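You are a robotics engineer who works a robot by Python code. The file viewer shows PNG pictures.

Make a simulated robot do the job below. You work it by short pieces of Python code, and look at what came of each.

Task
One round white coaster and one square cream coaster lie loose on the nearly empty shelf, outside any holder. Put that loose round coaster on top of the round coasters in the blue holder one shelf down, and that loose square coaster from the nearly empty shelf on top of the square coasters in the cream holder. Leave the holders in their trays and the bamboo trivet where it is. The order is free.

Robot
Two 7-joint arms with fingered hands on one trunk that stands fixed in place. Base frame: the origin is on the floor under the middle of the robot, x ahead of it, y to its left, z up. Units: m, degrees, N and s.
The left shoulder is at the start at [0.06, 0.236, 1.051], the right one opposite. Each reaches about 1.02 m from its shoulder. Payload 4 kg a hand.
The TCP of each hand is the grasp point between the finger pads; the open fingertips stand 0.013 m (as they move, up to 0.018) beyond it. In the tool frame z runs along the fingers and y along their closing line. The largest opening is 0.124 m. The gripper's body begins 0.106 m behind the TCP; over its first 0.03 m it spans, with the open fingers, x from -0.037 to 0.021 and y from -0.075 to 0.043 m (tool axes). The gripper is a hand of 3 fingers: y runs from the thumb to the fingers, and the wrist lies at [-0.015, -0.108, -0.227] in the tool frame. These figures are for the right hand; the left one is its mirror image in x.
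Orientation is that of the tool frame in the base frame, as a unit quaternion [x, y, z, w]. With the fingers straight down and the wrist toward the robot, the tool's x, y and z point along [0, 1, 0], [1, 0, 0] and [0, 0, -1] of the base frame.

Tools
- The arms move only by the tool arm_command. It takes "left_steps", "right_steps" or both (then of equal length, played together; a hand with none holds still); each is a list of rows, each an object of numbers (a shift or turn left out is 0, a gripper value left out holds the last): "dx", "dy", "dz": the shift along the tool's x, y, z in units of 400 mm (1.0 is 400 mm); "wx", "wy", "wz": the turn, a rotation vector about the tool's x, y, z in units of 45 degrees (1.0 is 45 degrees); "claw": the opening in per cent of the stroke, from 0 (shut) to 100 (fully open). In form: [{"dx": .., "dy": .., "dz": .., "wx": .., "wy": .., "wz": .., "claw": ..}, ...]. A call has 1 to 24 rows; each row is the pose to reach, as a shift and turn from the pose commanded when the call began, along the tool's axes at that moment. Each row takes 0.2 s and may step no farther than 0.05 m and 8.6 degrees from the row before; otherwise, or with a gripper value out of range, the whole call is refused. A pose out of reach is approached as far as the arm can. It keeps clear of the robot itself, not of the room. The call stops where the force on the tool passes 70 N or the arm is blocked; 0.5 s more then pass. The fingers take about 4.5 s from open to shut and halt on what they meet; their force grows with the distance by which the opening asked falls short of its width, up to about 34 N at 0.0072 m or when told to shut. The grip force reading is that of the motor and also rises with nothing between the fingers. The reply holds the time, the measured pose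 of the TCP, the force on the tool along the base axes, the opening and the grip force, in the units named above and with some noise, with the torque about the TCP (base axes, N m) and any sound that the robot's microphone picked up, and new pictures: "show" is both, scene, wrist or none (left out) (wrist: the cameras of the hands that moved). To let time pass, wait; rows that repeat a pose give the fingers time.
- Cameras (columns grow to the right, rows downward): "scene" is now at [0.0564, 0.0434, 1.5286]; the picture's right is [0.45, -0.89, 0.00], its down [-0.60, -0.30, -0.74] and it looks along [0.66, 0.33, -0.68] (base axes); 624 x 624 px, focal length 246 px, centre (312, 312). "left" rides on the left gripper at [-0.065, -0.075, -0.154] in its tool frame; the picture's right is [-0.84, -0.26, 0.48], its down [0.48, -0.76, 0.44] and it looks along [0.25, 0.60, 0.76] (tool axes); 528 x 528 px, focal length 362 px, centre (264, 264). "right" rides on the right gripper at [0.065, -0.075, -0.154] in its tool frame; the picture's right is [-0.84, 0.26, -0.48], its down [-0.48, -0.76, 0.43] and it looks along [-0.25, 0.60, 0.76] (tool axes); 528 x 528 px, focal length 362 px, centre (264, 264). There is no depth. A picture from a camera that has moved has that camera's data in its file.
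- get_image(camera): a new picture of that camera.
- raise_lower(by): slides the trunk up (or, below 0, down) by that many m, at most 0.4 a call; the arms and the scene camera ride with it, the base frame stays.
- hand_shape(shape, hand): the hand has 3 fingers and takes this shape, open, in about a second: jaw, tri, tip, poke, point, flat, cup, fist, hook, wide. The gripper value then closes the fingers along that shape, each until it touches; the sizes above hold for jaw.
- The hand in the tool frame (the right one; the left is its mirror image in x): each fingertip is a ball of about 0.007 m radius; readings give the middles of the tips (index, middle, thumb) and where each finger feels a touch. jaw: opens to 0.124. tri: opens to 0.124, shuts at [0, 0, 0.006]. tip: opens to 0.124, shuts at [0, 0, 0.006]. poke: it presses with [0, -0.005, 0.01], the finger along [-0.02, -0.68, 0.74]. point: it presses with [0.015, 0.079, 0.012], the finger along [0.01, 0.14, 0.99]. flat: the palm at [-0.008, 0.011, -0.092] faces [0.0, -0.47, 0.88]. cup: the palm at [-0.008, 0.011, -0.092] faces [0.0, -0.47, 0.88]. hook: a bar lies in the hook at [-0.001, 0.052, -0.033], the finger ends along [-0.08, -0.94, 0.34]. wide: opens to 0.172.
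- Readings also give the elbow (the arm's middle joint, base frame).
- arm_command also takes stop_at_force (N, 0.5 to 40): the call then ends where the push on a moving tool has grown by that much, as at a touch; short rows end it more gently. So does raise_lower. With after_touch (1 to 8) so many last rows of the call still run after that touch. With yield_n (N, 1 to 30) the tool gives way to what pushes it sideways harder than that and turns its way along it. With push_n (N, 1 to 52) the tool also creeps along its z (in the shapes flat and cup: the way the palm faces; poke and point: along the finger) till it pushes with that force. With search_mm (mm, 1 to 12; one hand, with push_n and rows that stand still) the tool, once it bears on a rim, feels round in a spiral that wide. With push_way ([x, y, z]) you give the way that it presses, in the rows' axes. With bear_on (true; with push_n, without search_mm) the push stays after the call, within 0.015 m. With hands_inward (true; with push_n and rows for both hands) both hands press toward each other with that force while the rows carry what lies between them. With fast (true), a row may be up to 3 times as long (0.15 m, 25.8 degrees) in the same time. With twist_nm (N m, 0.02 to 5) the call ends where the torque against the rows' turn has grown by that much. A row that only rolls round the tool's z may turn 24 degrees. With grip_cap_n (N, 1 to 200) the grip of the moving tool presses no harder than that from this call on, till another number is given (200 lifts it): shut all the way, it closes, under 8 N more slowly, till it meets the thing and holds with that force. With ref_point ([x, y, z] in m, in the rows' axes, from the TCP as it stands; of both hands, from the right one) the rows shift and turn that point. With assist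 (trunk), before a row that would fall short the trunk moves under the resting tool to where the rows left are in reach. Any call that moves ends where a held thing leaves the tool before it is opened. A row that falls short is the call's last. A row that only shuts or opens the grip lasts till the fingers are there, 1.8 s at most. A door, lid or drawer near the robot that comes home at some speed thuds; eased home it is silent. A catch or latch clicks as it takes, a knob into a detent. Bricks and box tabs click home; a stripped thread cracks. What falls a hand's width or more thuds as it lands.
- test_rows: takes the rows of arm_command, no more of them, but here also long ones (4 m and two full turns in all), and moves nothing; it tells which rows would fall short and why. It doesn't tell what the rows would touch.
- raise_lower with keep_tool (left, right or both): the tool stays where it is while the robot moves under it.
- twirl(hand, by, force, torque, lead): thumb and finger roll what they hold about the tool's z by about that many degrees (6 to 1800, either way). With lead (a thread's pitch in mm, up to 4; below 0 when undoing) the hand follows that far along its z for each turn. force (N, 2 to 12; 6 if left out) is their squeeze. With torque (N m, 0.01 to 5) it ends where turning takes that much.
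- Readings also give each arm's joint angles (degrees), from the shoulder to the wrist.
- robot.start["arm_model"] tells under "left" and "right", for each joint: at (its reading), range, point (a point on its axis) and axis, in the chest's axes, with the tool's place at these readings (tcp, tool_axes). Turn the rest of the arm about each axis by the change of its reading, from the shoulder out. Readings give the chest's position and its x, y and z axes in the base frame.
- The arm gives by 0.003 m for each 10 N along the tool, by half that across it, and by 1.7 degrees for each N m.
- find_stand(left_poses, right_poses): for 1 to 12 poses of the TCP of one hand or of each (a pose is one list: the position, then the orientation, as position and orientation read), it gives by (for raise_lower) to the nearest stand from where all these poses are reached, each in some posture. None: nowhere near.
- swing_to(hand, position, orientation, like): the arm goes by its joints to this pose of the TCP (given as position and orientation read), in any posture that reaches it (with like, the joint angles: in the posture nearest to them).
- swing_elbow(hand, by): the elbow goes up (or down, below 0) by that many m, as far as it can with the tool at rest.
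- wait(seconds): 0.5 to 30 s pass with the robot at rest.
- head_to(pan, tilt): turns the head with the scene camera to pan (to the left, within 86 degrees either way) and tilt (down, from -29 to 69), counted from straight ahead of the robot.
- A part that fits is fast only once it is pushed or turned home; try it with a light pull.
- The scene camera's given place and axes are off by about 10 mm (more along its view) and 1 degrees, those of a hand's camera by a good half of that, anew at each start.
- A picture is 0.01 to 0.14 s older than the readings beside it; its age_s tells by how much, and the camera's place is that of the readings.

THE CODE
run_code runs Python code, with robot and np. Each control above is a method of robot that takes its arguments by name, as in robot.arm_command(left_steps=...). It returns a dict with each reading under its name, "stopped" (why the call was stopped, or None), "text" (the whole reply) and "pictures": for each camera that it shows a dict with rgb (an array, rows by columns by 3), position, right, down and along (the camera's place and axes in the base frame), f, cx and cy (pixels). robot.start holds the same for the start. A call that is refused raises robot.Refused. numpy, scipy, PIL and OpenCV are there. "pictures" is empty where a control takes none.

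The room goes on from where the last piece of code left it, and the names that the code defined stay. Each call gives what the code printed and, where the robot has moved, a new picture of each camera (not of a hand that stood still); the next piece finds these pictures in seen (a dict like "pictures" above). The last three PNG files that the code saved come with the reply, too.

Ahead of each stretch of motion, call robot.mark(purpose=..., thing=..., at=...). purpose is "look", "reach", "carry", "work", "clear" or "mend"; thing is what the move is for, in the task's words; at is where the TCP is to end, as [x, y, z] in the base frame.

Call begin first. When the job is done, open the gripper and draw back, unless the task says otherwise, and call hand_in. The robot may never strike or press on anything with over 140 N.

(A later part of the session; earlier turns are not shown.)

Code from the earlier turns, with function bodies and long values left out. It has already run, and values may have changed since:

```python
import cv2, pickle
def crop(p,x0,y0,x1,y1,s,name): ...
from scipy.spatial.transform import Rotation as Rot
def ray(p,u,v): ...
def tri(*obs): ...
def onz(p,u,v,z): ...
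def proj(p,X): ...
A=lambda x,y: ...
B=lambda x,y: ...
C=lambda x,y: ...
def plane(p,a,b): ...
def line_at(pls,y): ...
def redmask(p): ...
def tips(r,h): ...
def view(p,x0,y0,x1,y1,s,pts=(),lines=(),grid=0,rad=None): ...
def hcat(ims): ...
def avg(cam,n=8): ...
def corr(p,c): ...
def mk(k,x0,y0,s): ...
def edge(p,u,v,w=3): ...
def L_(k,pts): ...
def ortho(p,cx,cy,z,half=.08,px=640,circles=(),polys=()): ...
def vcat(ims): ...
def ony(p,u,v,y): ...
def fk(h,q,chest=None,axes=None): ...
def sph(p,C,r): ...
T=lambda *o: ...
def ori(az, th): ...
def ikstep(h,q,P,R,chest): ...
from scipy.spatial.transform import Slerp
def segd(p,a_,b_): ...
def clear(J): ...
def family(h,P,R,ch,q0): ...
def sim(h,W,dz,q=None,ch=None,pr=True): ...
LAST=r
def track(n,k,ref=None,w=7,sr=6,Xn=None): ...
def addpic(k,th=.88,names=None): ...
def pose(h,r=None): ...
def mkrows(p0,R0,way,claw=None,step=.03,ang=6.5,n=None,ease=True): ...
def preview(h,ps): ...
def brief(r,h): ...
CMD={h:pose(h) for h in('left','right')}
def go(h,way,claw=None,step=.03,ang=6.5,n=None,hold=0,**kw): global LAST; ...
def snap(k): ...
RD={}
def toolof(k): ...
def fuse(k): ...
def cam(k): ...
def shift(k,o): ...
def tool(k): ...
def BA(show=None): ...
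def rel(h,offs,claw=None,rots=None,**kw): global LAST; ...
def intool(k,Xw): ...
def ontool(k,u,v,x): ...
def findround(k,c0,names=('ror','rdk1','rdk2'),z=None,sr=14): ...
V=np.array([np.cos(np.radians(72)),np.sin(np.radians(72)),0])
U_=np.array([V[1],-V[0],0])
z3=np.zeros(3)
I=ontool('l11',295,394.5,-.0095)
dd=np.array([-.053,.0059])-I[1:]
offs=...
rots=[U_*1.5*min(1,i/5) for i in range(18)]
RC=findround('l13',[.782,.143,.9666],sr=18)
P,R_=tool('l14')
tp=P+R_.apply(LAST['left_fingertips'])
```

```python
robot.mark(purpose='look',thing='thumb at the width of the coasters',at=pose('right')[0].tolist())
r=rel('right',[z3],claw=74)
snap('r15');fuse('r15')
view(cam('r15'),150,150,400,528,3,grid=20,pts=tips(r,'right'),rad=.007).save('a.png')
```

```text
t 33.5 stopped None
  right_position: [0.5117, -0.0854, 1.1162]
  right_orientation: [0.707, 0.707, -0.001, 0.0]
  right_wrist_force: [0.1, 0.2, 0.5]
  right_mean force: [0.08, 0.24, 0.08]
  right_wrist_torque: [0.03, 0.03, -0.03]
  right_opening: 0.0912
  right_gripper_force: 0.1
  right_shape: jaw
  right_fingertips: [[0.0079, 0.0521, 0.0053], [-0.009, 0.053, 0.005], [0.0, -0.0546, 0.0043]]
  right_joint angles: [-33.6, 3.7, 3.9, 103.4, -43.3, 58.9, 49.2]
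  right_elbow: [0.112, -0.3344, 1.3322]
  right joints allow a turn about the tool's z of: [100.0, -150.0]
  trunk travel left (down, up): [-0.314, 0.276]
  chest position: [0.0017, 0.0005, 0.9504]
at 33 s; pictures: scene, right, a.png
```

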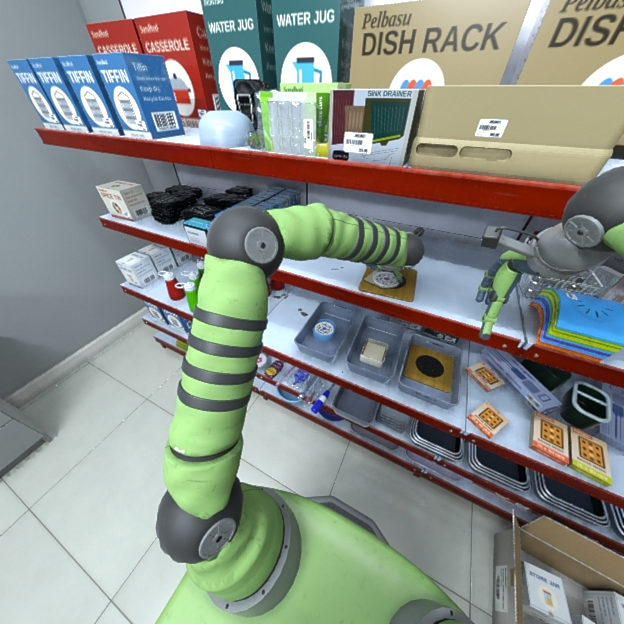

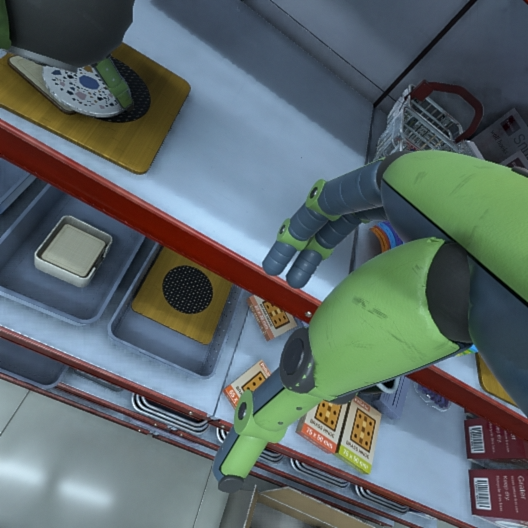

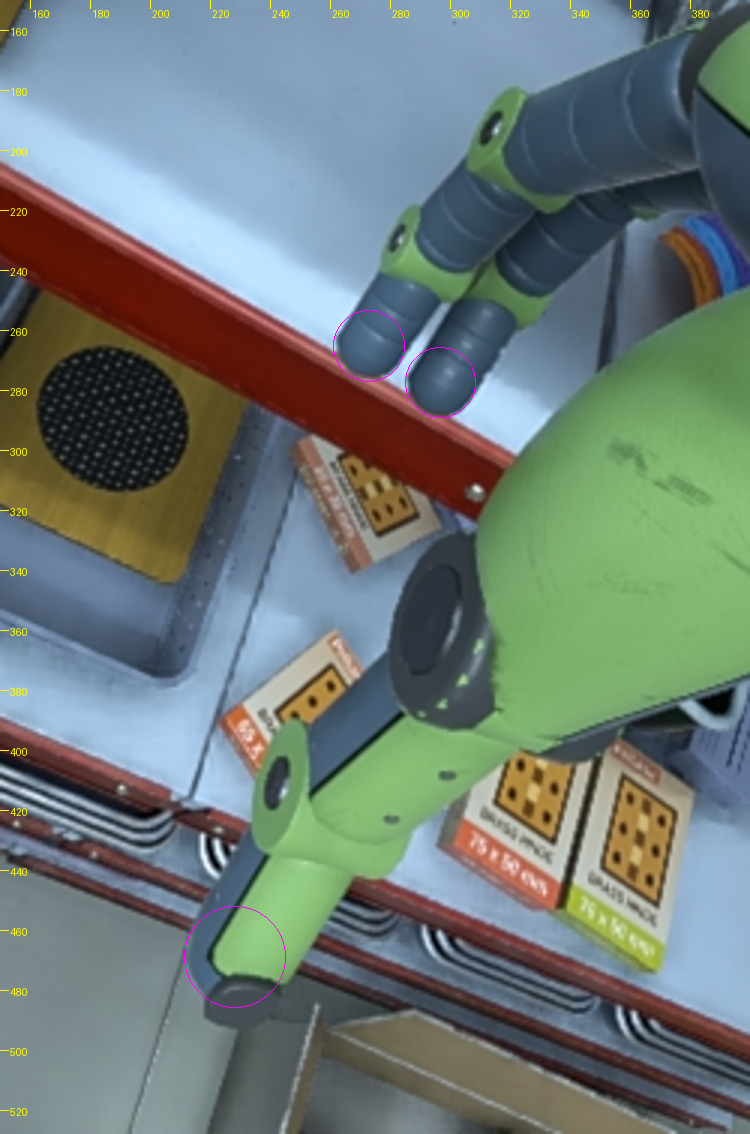

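```python
def slant(k,px,h='right'):
    I=ontool(k,*px,.0095 if h=='right' else -.0095);dd=np.array(RD[k][h+'_fingertips'][2][1:])-I[1:];print(k,I,np.degrees(np.arctan2(-dd[0],dd[1])),np.linalg.norm(dd))
slant('r15',(242.5,410.5));slant('r0',(235,471))
LAST=robot.hand_shape(shape='wide',hand='right');print(LAST['right_fingertips'],LAST['right_opening'])
snap('r16');fuse('r16')
r=rel('right',[z3,z3],claw=[52,51])
snap('r17');fuse('r17')
hcat([view(cam(k),150,150,400,528,3,grid=20) for k in('r16','r17')]).save('a.png')
```

```text
r15 [ 0.0095 -0.0367 -0.0157] 41.79987340494465 0.026856917159404112
r0 [ 0.0095 -0.0585 -0.0243] 21.171553971665396 0.028106189446101666
[[0.0073, 0.0926, -0.0113], [-0.0092, 0.0914, -0.0124], [0.001, -0.0913, -0.0152]] 0.1708
t 36.8 stopped None
  right_position: [0.5114, -0.085, 1.1165]
  right_orientation: [0.707, 0.707, -0.001, 0.0]
  right_wrist_force: [-0.8, -0.3, 0.6]
  right_mean force: [-0.03, -0.01, -0.12]
  right_wrist_torque: [-0.01, 0.0, 0.02]
  right_opening: 0.0896
  right_gripper_force: 0.0
  right_shape: wide
  right_fingertips: [[0.0077, 0.0498, 0.0051], [-0.009, 0.05, 0.005], [-0.0005, -0.0527, 0.0056]]
  right_joint angles: [-33.7, 3.7, 3.9, 103.4, -43.3, 58.9, 49.3]
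  right_elbow: [0.112, -0.3344, 1.3322]
  right joints allow a turn about the tool's z of: [100.0, -150.0]
  trunk travel left (down, up): [-0.314, 0.276]
  chest position: [0.0017, 0.0005, 0.9504]
at 37 s; pictures: scene, a.png
```

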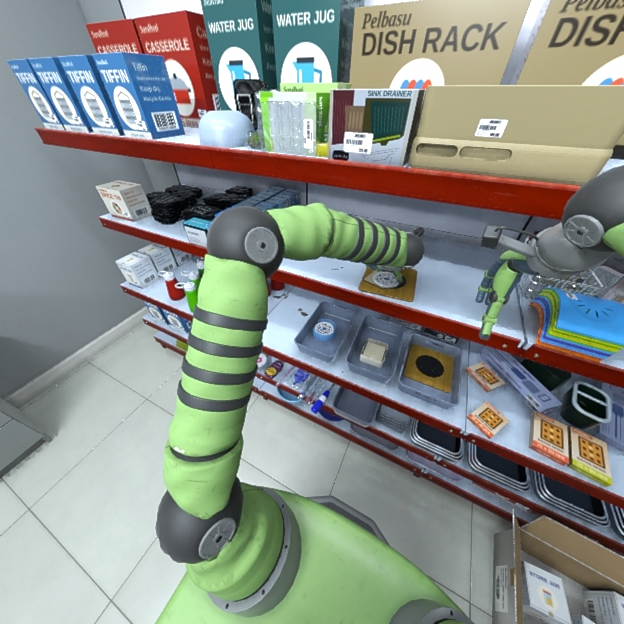

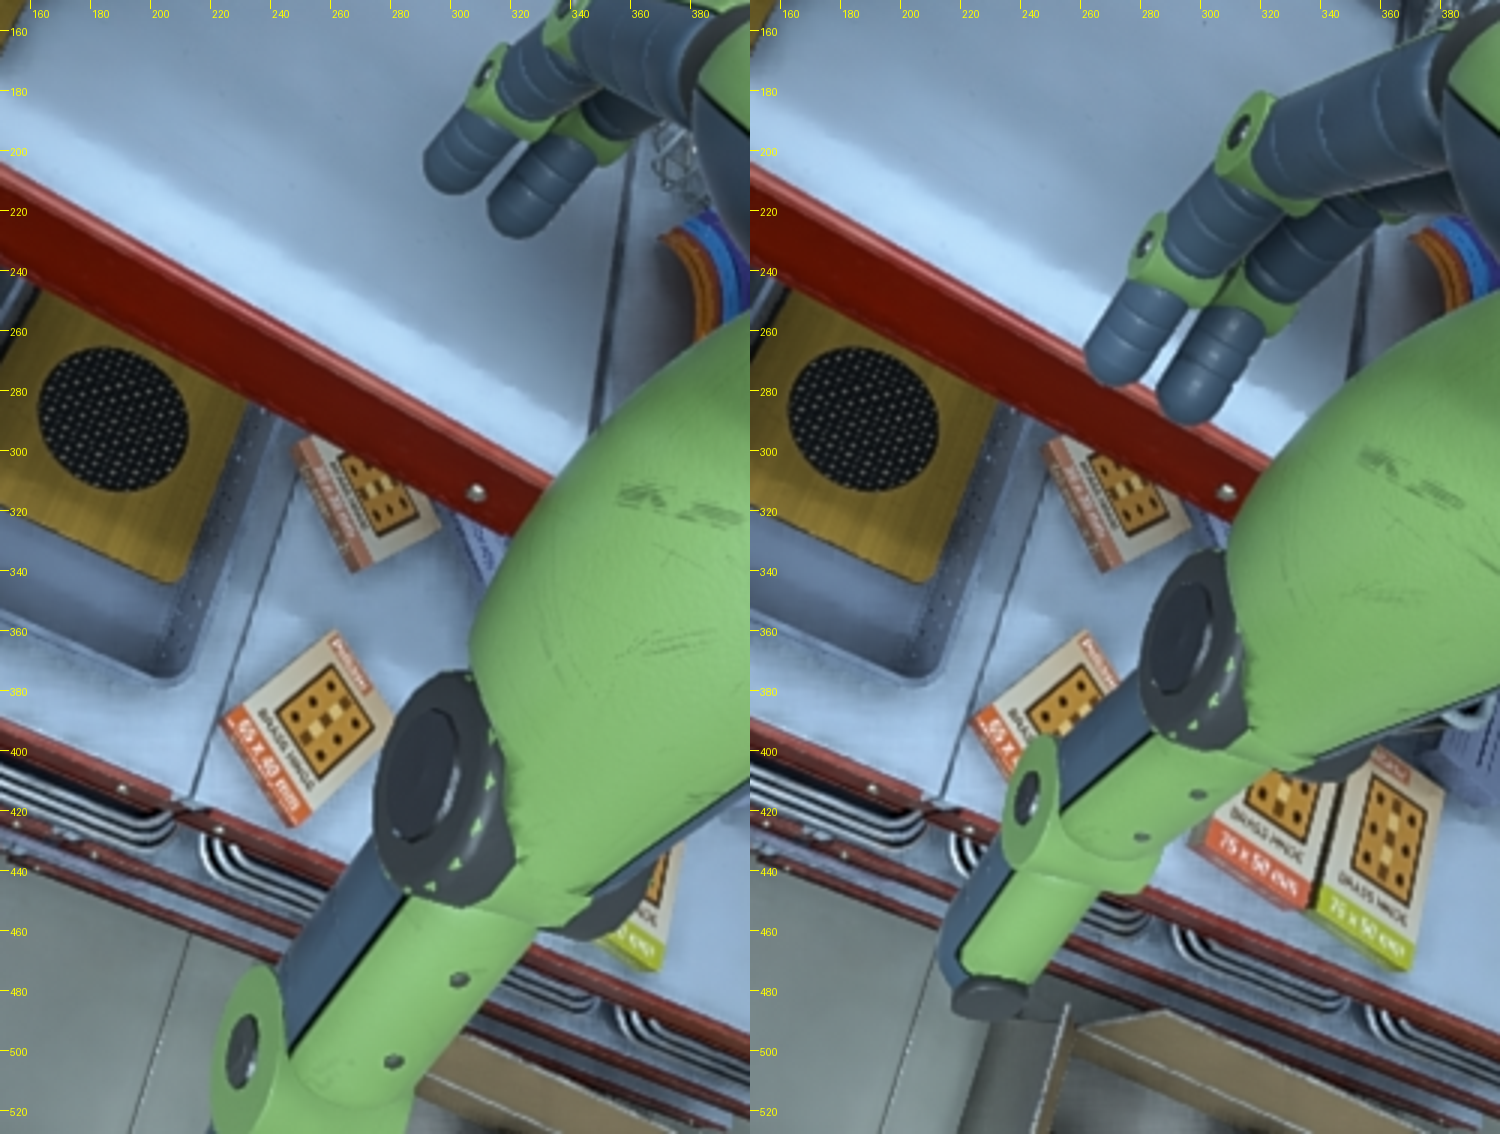

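```python
slant('r17',(242.5,416))
robot.mark(purpose='mend',thing='loose round white coaster',at=[.778,.162,.971])
RC=np.array([.771,.1337,.9666]);tgt=RC+.007*V-.0026*U_;tgt[2]=.9727
o=tgt-tool('l14')[0];oh=o*[1,1,0];print(o)
r=rel('left',[oh*.15+[0,0,.0015],oh*.5+[0,0,.002],oh*.85+[0,0,.0015],oh,oh*.5+o*.5,o]+[o+V*t for t in(.002,.006,.010,.014,.018,.021,.023)],stop_at_force=3)
snap('l18');fuse('l18')
P,R_=tool('l18');tp=P+R_.apply(LAST['left_fingertips']);print(tp)
ortho(cam('l18'),.78,.15,.9666,px=960,circles=[(t[0],t[1],.007) for t in tp]).save('a.png')
```

```text
r17 [ 0.0095 -0.039  -0.0173] 30.845206310915305 0.02663945691896445
[-0.0139 -0.0109 -0.0064]
t 40.0 stopped None
  left_position: [0.7759, 0.1611, 0.9739]
  left_orientation: [0.152, 0.941, -0.035, 0.3]
  left_wrist_force: [0.0, 0.5, 0.2]
  left_wrist_torque: [-0.02, -0.01, 0.02]
  left_opening: 0.1088
  left_gripper_force: 0.1
  left_shape: tip
  left_fingertips: [[-0.0004, 0.0612, 0.0049], [0.0086, -0.0083, -0.0575], [-0.0001, -0.0624, 0.0035]]
  left_joint angles: [-14.6, 32.8, 7.3, 91.3, -82.0, 58.8, 145.5]
  left_elbow: [0.3, 0.2818, 1.2686]
  left joints allow a turn about the tool's z of: [360.0, -110.0]
  trunk travel left (down, up): [-0.314, 0.276]
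  chest position: [0.0017, 0.0006, 0.9504]
[[0.7976 0.2187 0.9715]
 [0.7347 0.1649 1.0156]
 [0.7586 0.1015 0.9694]]
at 40 s; pictures: scene, left, a.png
```

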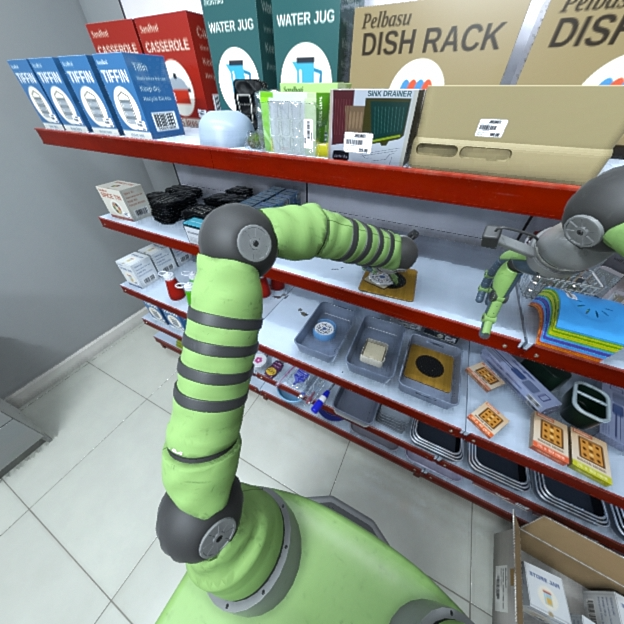

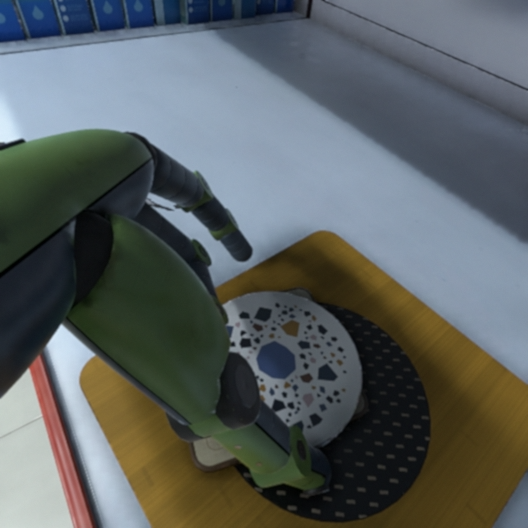

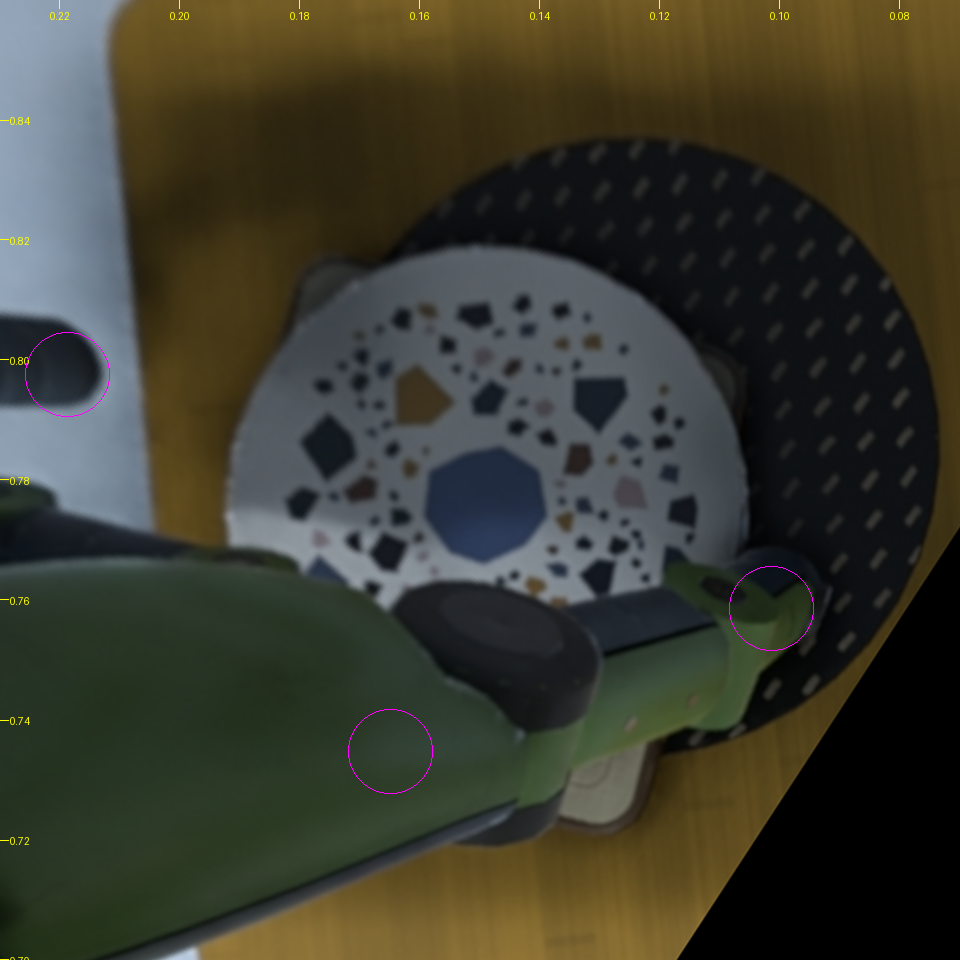

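```python
oh=V*.003+U_*.0013
r=rel('left',[oh*.5+[0,0,-.0007],oh+[0,0,-.0014]]+[oh+[0,0,-.0014-.0004*i] for i in range(1,12)],stop_at_force=2.5)
```

```text
t 43.1 stopped stopped in row 13 (left hand): the force on the tool changed by as much as was asked; the commanded pose now lies on the row's line, as far along as the tool got
  left_position: [0.7789, 0.1657, 0.9691]
  left_orientation: [0.151, 0.941, -0.037, 0.301]
  left_wrist_force: [-0.4, -0.4, 1.6]
  left_wrist_torque: [-0.09, 0.05, 0.0]
  left_opening: 0.1078
  left_gripper_force: 0.0
  left_shape: tip
  left_fingertips: [[-0.0004, 0.0612, 0.0049], [0.0086, -0.0083, -0.0575], [-0.0001, -0.0624, 0.0035]]
  left_touch: [-, -, [0.0043, -0.0683, 0.0103]]
  left_joint angles: [-14.2, 33.0, 7.0, 91.2, -82.1, 58.1, 145.5]
  left_elbow: [0.3001, 0.2831, 1.268]
  left joints allow a turn about the tool's z of: [360.0, -110.0]
  trunk travel left (down, up): [-0.314, 0.276]
  chest position: [0.0017, 0.0005, 0.9504]
  stopped in row 13 (left hand): the force on the tool changed by as much as was asked; the commanded pose now lies on the row's line, as far along as the tool got
at 43 s; pictures: scene, left
```

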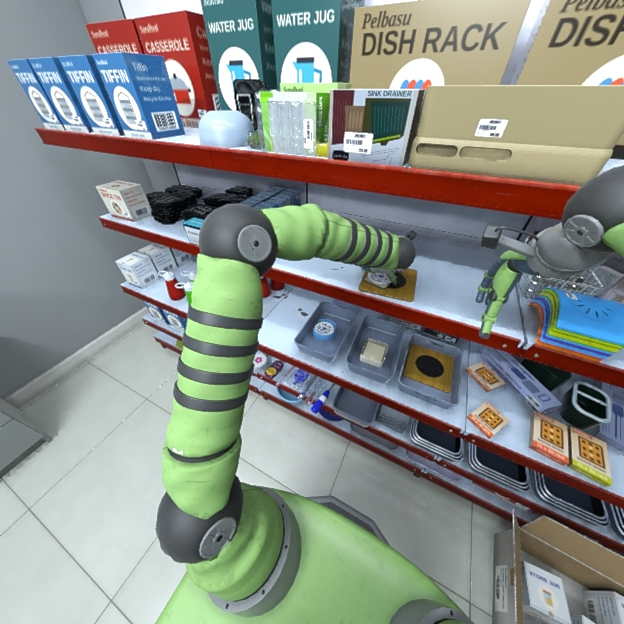

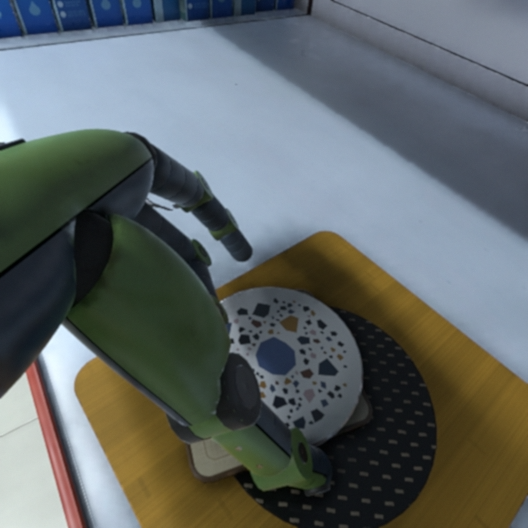

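```python
snap('l19');fuse('l19')
r=rel('left',[z3],claw=45,grip_cap_n=4)
snap('l20');fuse('l20')
hcat([view(cam(k),160,220,420,520,3,grid=20) for k in('l19','l20')]).save('a.png')
```

```text
t 44.5 stopped None
  left_position: [0.7795, 0.1666, 0.9712]
  left_orientation: [0.151, 0.942, -0.035, 0.299]
  left_wrist_force: [0.9, -0.3, 4.0]
  left_mean force: [-0.16, -0.07, 2.64]
  left_wrist_torque: [-0.09, 0.03, 0.03]
  left_opening: 0.0836
  left_gripper_force: 3.6
  left_shape: tip
  left_fingertips: [[0.0002, 0.0435, 0.0056], [0.008, -0.0074, -0.065], [-0.0013, -0.0548, 0.0038]]
  left_touch: [[0.0006, 0.0392, 0.0045], -, [0.0007, -0.0453, 0.0032]]
  left_joint angles: [-14.2, 33.2, 7.0, 90.7, -81.8, 58.4, 145.0]
  left_elbow: [0.3048, 0.2781, 1.2664]
  left joints allow a turn about the tool's z of: [360.0, -110.0]
  trunk travel left (down, up): [-0.314, 0.276]
  chest position: [0.0016, 0.0005, 0.9504]
at 45 s; pictures: scene, left, a.png
```

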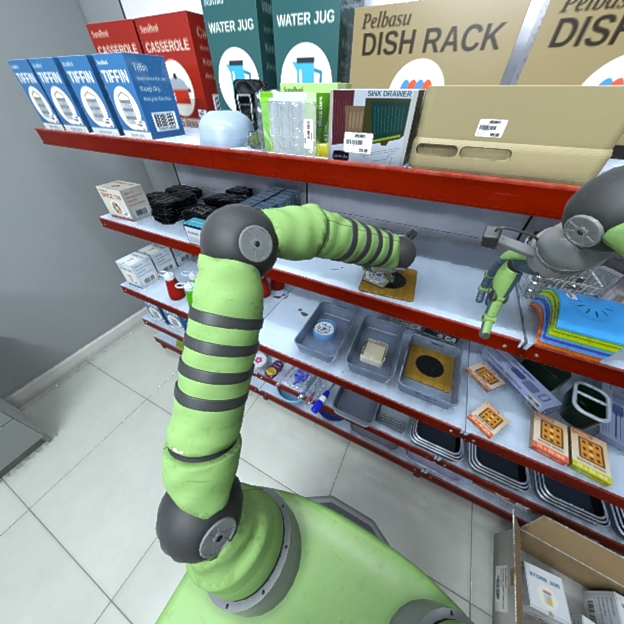

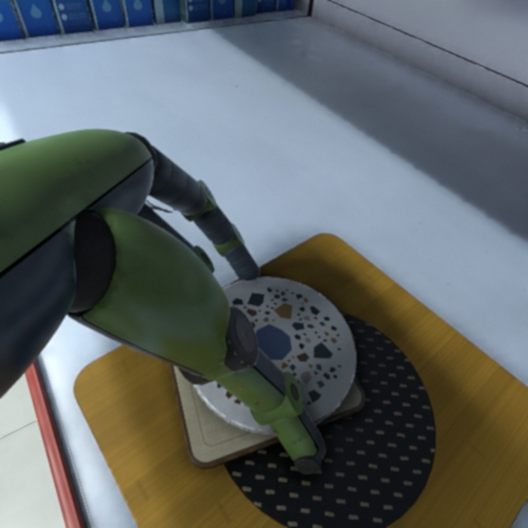

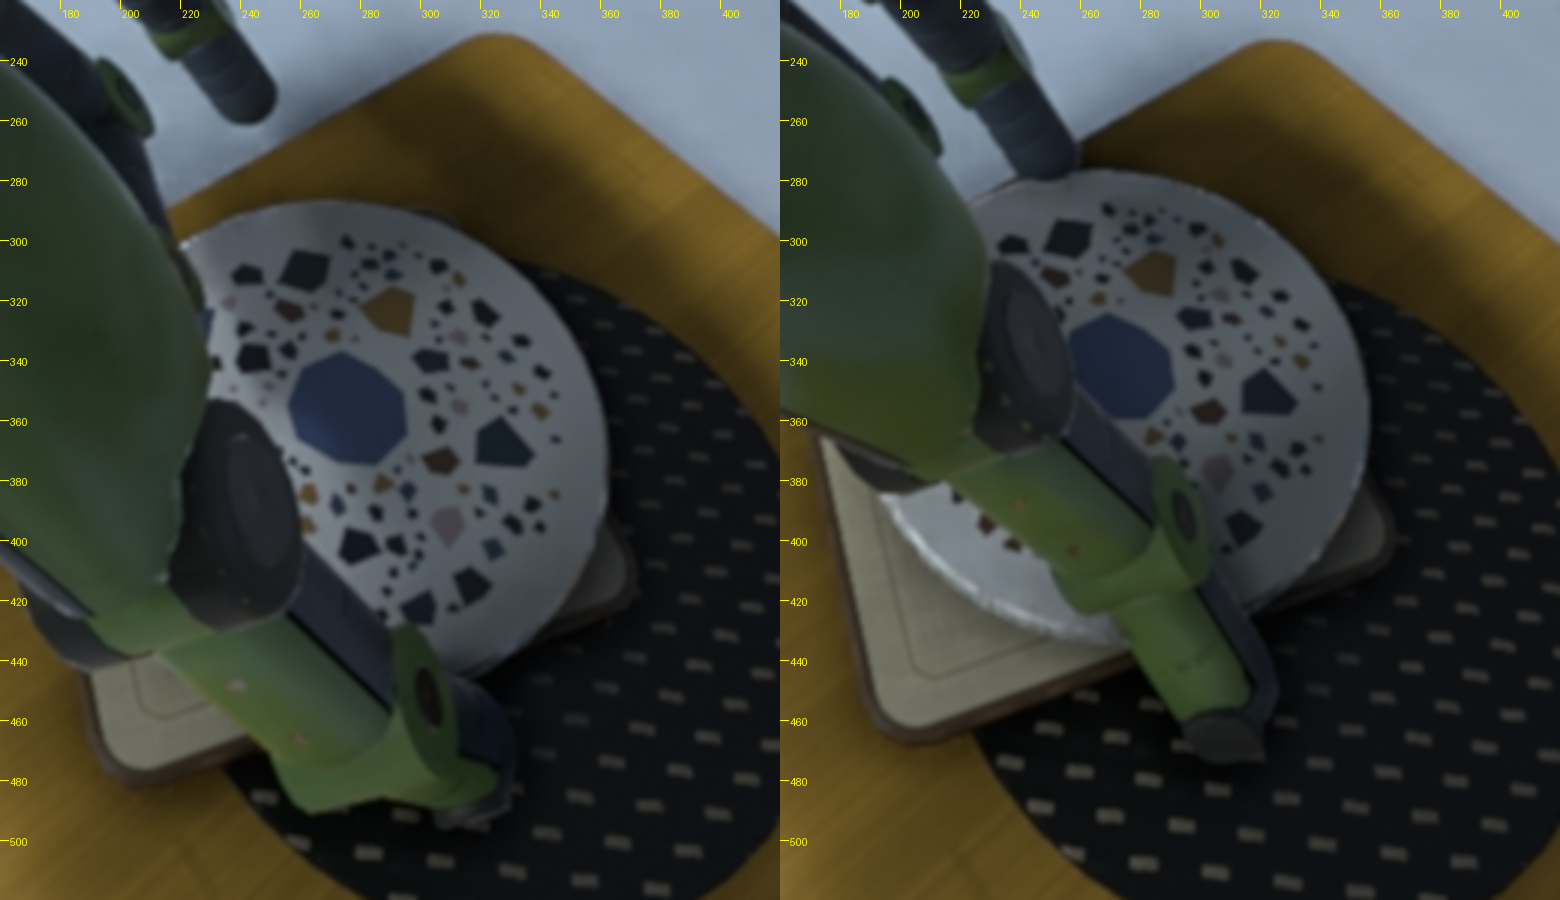

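```python
def ori2(az,p,roll=0):
    return Rot.from_euler('z',az,degrees=True)*Rot.from_euler('x',roll,degrees=True)*Rot.from_euler('y',-p,degrees=True)*Rot.from_matrix(np.array([[0,1,0],[1,0,0],[0,0,-1.]]).T)
print(ori2(0,10).apply([0,0,1]))
robot.mark(purpose='mend',thing='loose round white coaster',at=[.735,.168,.995])
r=rel('left',[np.array([0,0,t]) for t in(.0003,.0006,.001,.0015,.003,.009,.016)],claw=90)
way=[([.76,.167,.996],Slerp([0,1],Rot.concatenate([CMD['left'][1],ori2(-8,12)]))(.3)),([.733,.168,.998],ori2(-8,12))]
rows,ps=mkrows(*CMD['left'],way);preview('left',ps)
snap('l21');fuse('l21');snap('r21');fuse('r21')
hcat([ortho(cam('l21'),.77,.15,.9666,half=.1,px=800),ortho(cam('r21'),.77,.15,.962,half=.1,px=800)]).save('a.png')
```

```text
[ 0.1736  0.     -0.9848]
t 47.2 stopped None
  left_position: [0.7788, 0.1645, 0.9855]
  left_orientation: [0.153, 0.942, -0.034, 0.298]
  left_wrist_force: [0.6, 0.2, -0.2]
  left_wrist_torque: [0.01, -0.01, -0.03]
  left_opening: 0.1133
  left_gripper_force: 0.1
  left_shape: tip
  left_fingertips: [[-0.0002, 0.0634, 0.0048], [0.0073, -0.0077, -0.0579], [0.0, -0.0637, 0.0039]]
  left_joint angles: [-14.7, 32.5, 7.4, 89.6, -80.5, 59.5, 142.9]
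  left_elbow: [0.2972, 0.2799, 1.2731]
  left joints allow a turn about the tool's z of: [360.0, -110.0]
  trunk travel left (down, up): [-0.314, 0.276]
  chest position: [0.0017, 0.0006, 0.9504]
[0.769 0.166 0.992] [-13.  30.   8.  93. -83.  54. 134.] wr [0.594 0.119 1.165] cam [0.704 0.098 1.149] kn [0.787 0.243 1.034] 0.104
[0.758 0.167 0.996] [-10.  26.   9.  96. -86.  46. 119.] wr [0.579 0.142 1.172] cam [0.68  0.097 1.147] kn [0.796 0.23  1.047] 0.106
[0.747 0.168 0.997] [ -7.  24.  11.  98. -84.  37.  99.] wr [0.573 0.168 1.178] cam [0.655 0.101 1.141] kn [0.803 0.209 1.054] 0.105
[0.739 0.168 0.998] [ -2.  23.  15.  97. -75.  30.  72.] wr [0.575 0.189 1.187] cam [0.634 0.108 1.136] kn [0.805 0.183 1.056] 0.097
[0.734 0.168 0.998] [  4.  23.  21.  95. -64.  29.  48.] wr [0.582 0.202 1.195] cam [0.622 0.116 1.133] kn [0.803 0.163 1.054] 0.086
[0.733 0.168 0.998] [  5.  24.  23.  95. -62.  29.  42.] wr [0.584 0.204 1.197] cam [0.62  0.118 1.133] kn [0.802 0.158 1.054] 0.084
at 47 s; pictures: scene, left, a.png
```

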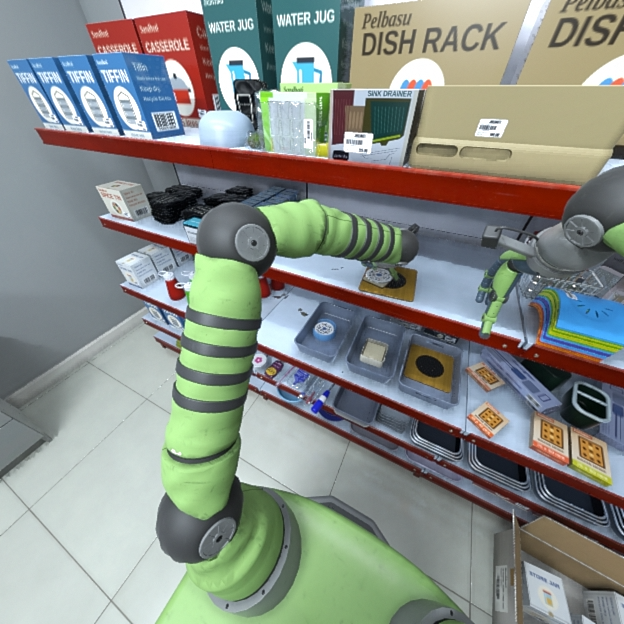

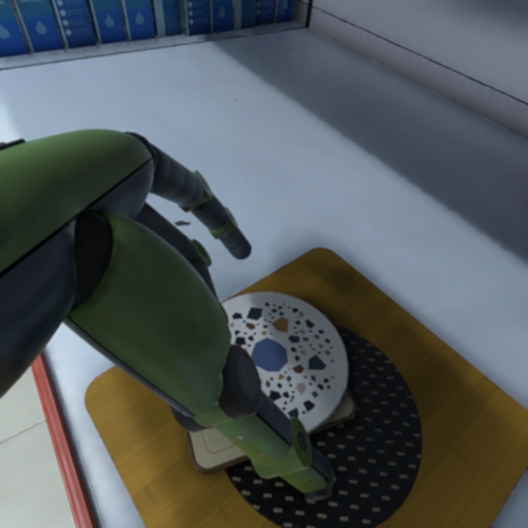

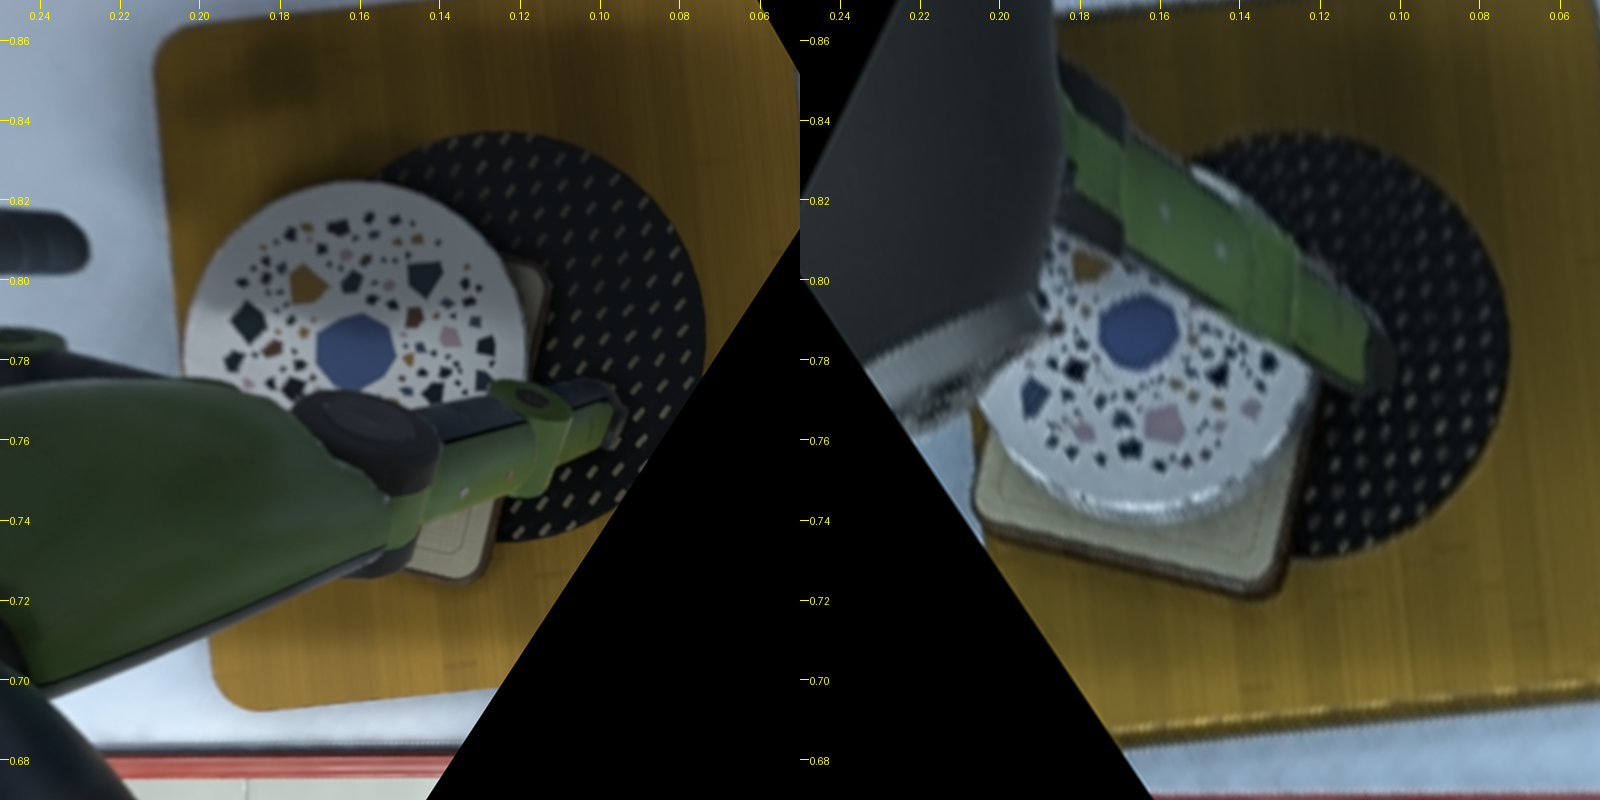

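```python
R=ori2(-5,8)
way=[([.76,.166,.993],Slerp([0,1],Rot.concatenate([CMD['left'][1],R]))(.3)),([.738,.164,.99],R)]
rows,ps=mkrows(*CMD['left'],way);preview('left',ps)
for p_,R_ in ps[::3]+ps[-1:]:print((p_+R_.apply([0,-.064,.004])).round(3))
r=go('left',way)
LAST=robot.hand_shape(shape='wide',hand='left');brief(LAST,'left')
snap('l22');fuse('l22');snap('r22');fuse('r22');print(tips(LAST,'left'))
view(cam('r22'),0,0,200,200,5).save('a.png')
```

```text
[0.769 0.166 0.99 ] [-13.  30.   8.  93. -82.  54. 133.] wr [0.596 0.118 1.166] cam [0.705 0.098 1.148] kn [0.787 0.243 1.031] 0.103
[0.758 0.166 0.993] [-10.  27.  10.  95. -83.  47. 117.] wr [0.585 0.141 1.174] cam [0.685 0.096 1.146] kn [0.797 0.23  1.042] 0.102
[0.749 0.166 0.993] [ -6.  25.  13.  95. -79.  39.  95.] wr [0.583 0.164 1.182] cam [0.665 0.098 1.141] kn [0.806 0.209 1.046] 0.096
[0.742 0.165 0.992] [ -1.  25.  17.  94. -71.  35.  69.] wr [0.589 0.181 1.191] cam [0.648 0.102 1.136] kn [0.811 0.183 1.046] 0.085
[0.738 0.164 0.99 ] [  3.  26.  23.  91. -63.  35.  47.] wr [0.599 0.19  1.198] cam [0.639 0.106 1.133] kn [0.811 0.162 1.042] 0.074
[0.738 0.164 0.99 ] [  5.  27.  24.  91. -61.  35.  43.] wr [0.602 0.191 1.2  ] cam [0.637 0.108 1.132] kn [0.811 0.158 1.041] 0.071
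[0.756 0.105 0.98 ]
[0.732 0.112 0.981]
[0.708 0.125 0.978]
[0.689 0.141 0.976]
[0.678 0.158 0.976]
[0.675 0.169 0.977]
[0.675 0.169 0.977]
t 50.9 stopped None
  left_position: [0.7383, 0.1643, 0.9905]
  left_orientation: [0.734, 0.676, 0.046, 0.052]
  left_wrist_force: [0.0, -0.3, 0.3]
  left_wrist_torque: [0.04, 0.0, -0.05]
  left_opening: 0.1132
  left_gripper_force: 0.0
  left_shape: tip
  left_fingertips: [[-0.0002, 0.0634, 0.0048], [0.0073, -0.0077, -0.0579], [0.0, -0.0637, 0.0039]]
  left_joint angles: [3.6, 26.4, 23.2, 90.5, -60.0, 35.3, 42.4]
  left_elbow: [0.2691, 0.3511, 1.268]
  left joints allow a turn about the tool's z of: [120.0, -120.0]
  trunk travel left (down, up): [-0.314, 0.276]
  chest position: [0.0017, 0.0008, 0.9504]
t 51.8 stopped None
  left_position: [0.7383, 0.1643, 0.9903]
  left_orientation: [0.734, 0.676, 0.046, 0.052]
  left_wrist_force: [0.3, -0.2, -1.3]
  left_wrist_torque: [-0.02, -0.03, -0.01]
  left_opening: 0.1701
  left_gripper_force: 0.0
  left_shape: wide
  left_fingertips: [[-0.0083, 0.0925, -0.0124], [0.0083, 0.0902, -0.0112], [0.0, -0.0917, -0.014]]
  left_joint angles: [3.6, 26.4, 23.2, 90.5, -60.0, 35.3, 42.4]
  left_elbow: [0.2691, 0.3511, 1.268]
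  trunk travel left (down, up): [-0.314, 0.276]
  chest position: [0.0017, 0.0008, 0.9504]
[[0.8272 0.1487 1.0154]
 [0.8265 0.1654 1.0139]
 [0.6459 0.1719 0.9915]]
at 52 s; pictures: scene, left, a.png
```

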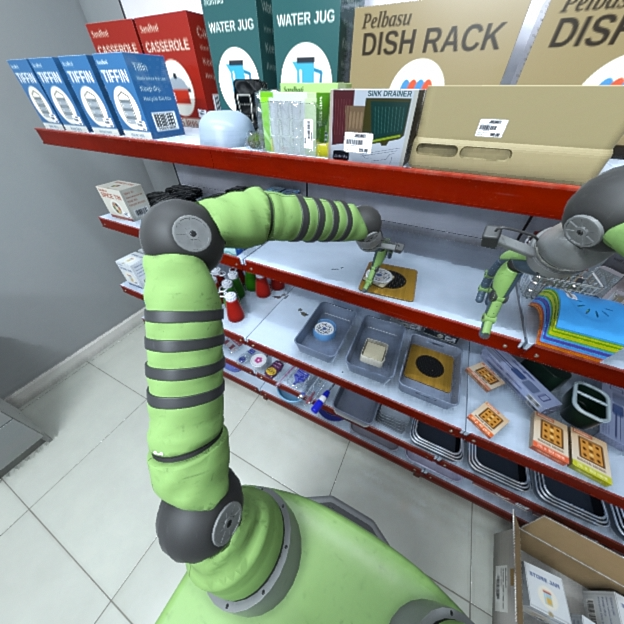

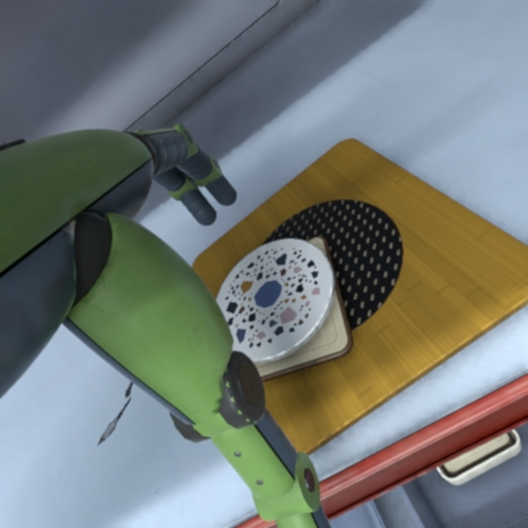

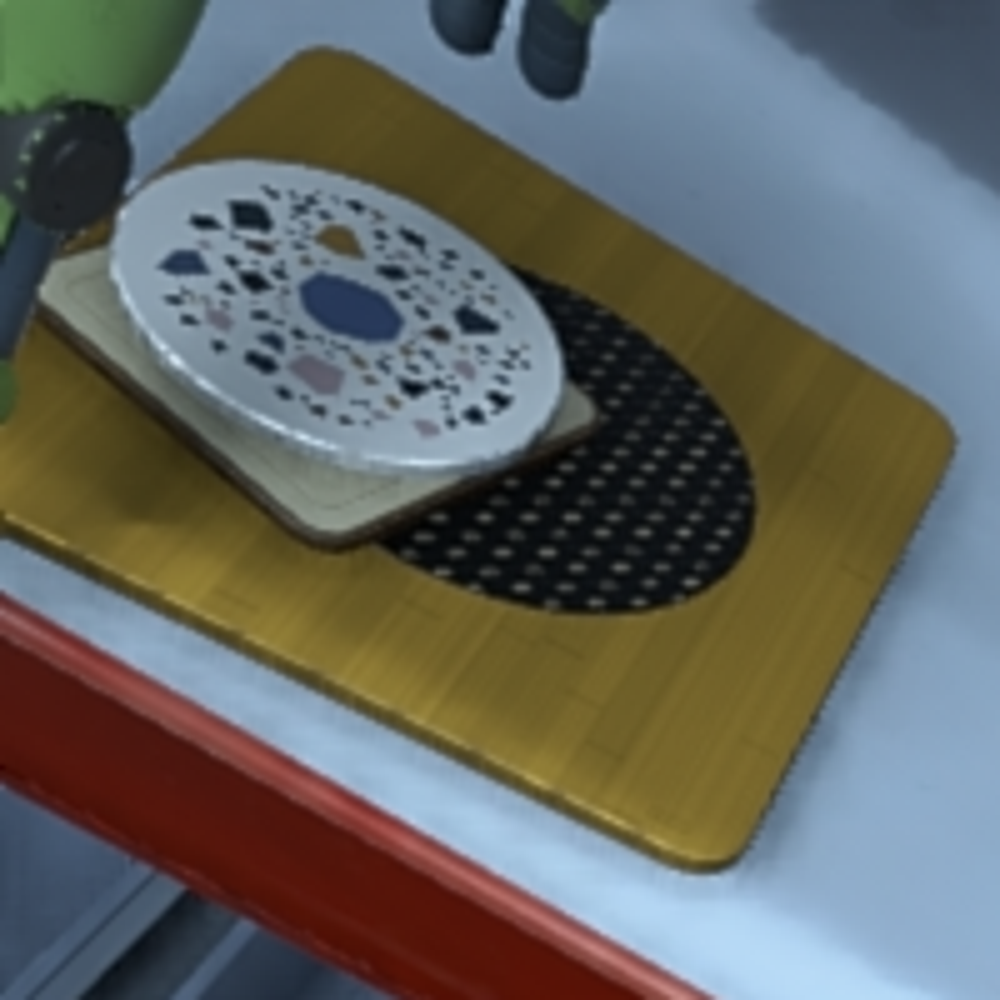

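```python
def profile(k,y,z,x0=.64,x1=.72):
    p=cam(k);xs=np.arange(x0,x1,.0005);ys=y+np.arange(-.003,.0031,.001)
    Xx,Y=np.meshgrid(xs,ys);uv=proj(p,np.stack([Xx,Y,np.full_like(Y,z)],-1)).astype(np.float32)-.5
    return xs,cv2.remap(p['rgb'].astype(np.float32),uv[...,0],uv[...,1],cv2.INTER_LINEAR).mean(0)
ims=[ortho(cam(k),.69,.15,.957,half=.04,px=520) for k in('l21','l22','r22')]
hcat(ims).save('a.png')
for k in('l21','l22','r22'):print(k,cam(k)['position'])
hcat([ortho(cam('l22'),.77,.15,.9666,half=.08,px=800),ortho(cam('r22'),.77,.15,.9666,half=.08,px=800)]).save('b.png')
```

```text
l21 [0.7177 0.0939 1.1466]
l22 [0.6304 0.1104 1.1319]
r22 [ 0.4357 -0.017   1.27  ]
at 52 s; pictures: a.png, b.png
```

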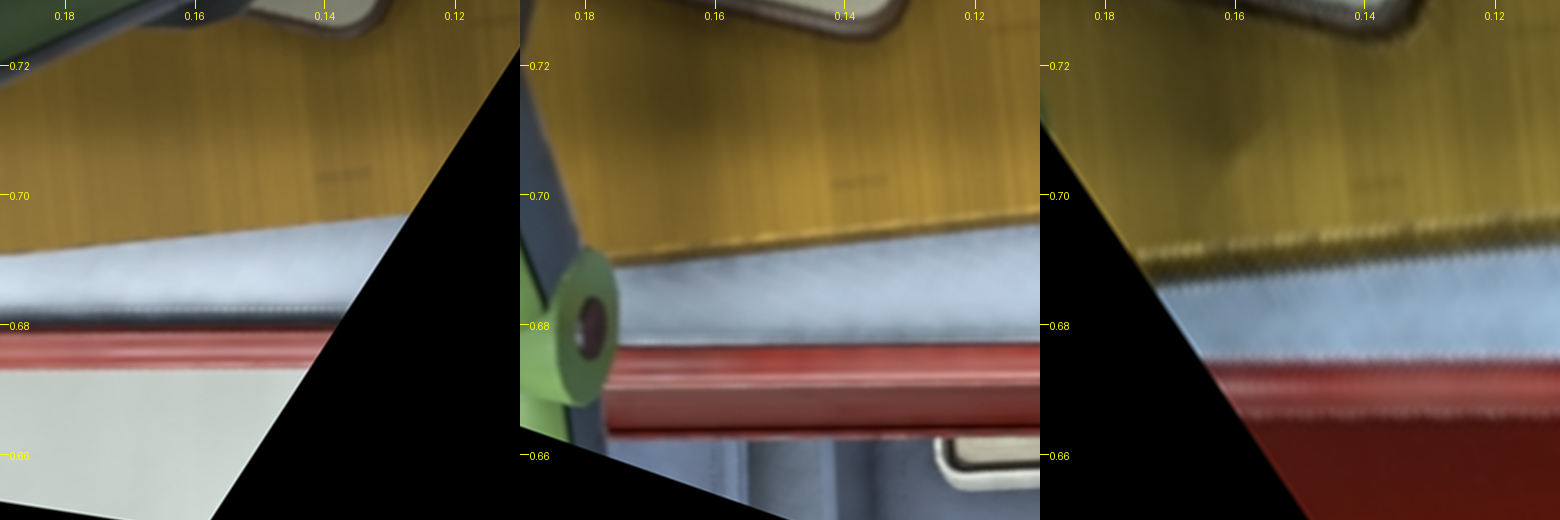

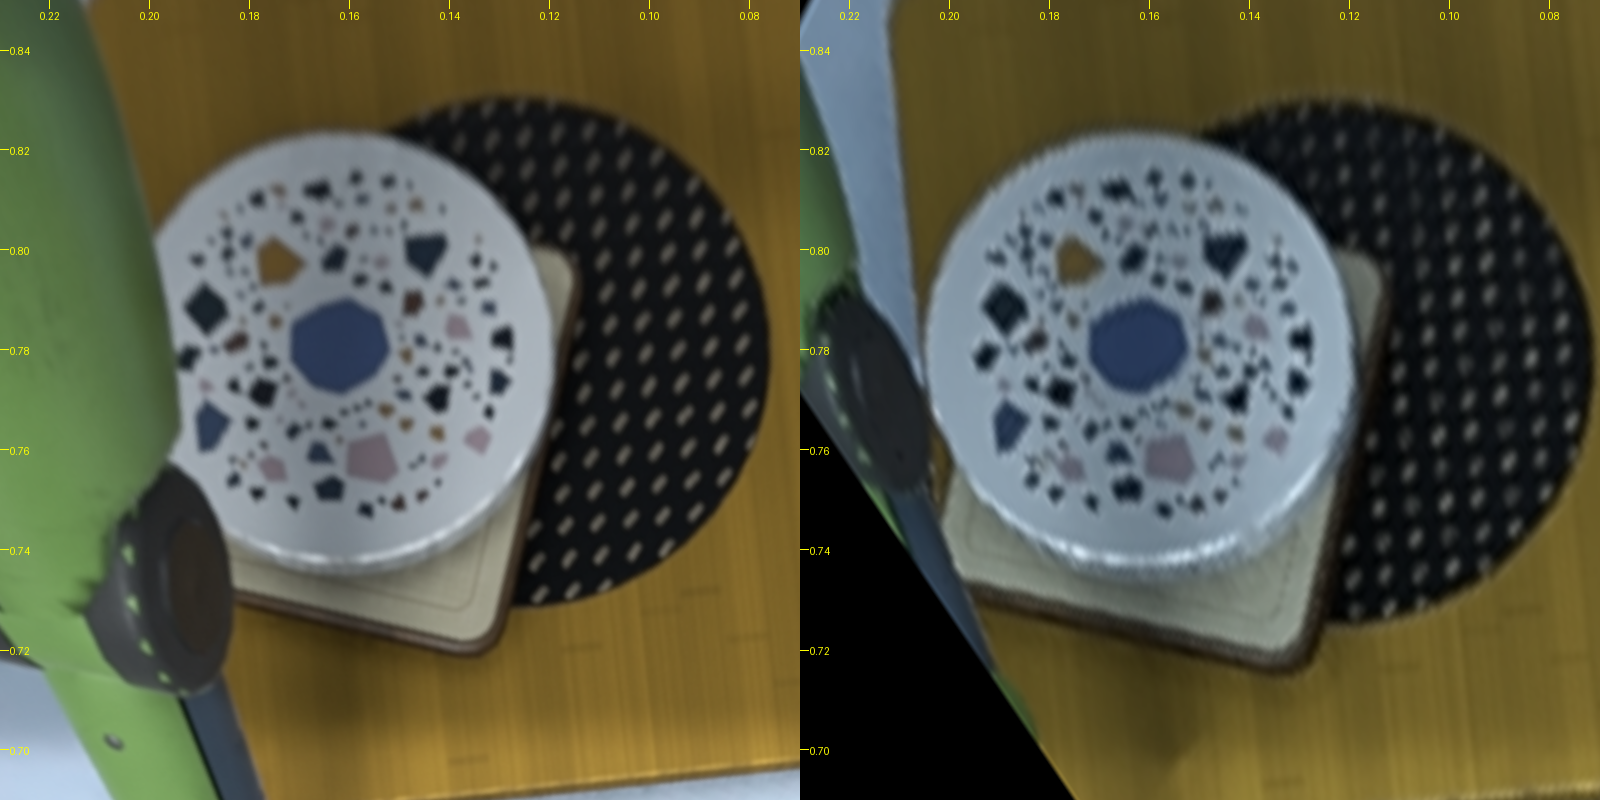

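```python
robot.mark(purpose='work',thing='loose round and square coasters',at=[.676,.169,.947])
R=ori2(-5,4.5);fm=np.mean(LAST['left_fingertips'][:2],0)
CMD['left']=(tool('l22')[0],CMD['left'][1])
t0=np.array([.8365,.161,.9662])-R.apply(fm);print(t0)
r=go('left',[(t0+[0,0,.016],R),(t0,R)],step=.007,stop_at_force=2.5)
print(tips(r,'left'))
snap('l23');fuse('l23');snap('r23');fuse('r23')
view(cam('r23'),0,0,200,200,5,pts=tips(r,'left'),rad=.007).save('a.png')
```

```text
[0.7467 0.1689 0.9473]
t 54.1 stopped None
  left_position: [0.7459, 0.1685, 0.9489]
  left_orientation: [0.735, 0.677, 0.027, 0.032]
  left_wrist_force: [1.3, 0.0, -0.6]
  left_wrist_torque: [0.0, 0.0, 0.0]
  left_opening: 0.1716
  left_gripper_force: 0.1
  left_shape: wide
  left_fingertips: [[-0.0083, 0.0925, -0.0124], [0.0093, 0.0924, -0.013], [-0.0001, -0.0924, -0.0153]]
  left_joint angles: [5.6, 30.6, 23.9, 89.5, -61.4, 35.6, 42.5]
  left_elbow: [0.2941, 0.3524, 1.2543]
  left joints allow a turn about the tool's z of: [110.0, -120.0]
  trunk travel left (down, up): [-0.314, 0.276]
  chest position: [0.0018, 0.0008, 0.9506]
[[0.8361 0.1528 0.969 ]
 [0.8374 0.1704 0.9695]
 [0.6529 0.1761 0.9564]]
at 54 s; pictures: scene, left, a.png
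```

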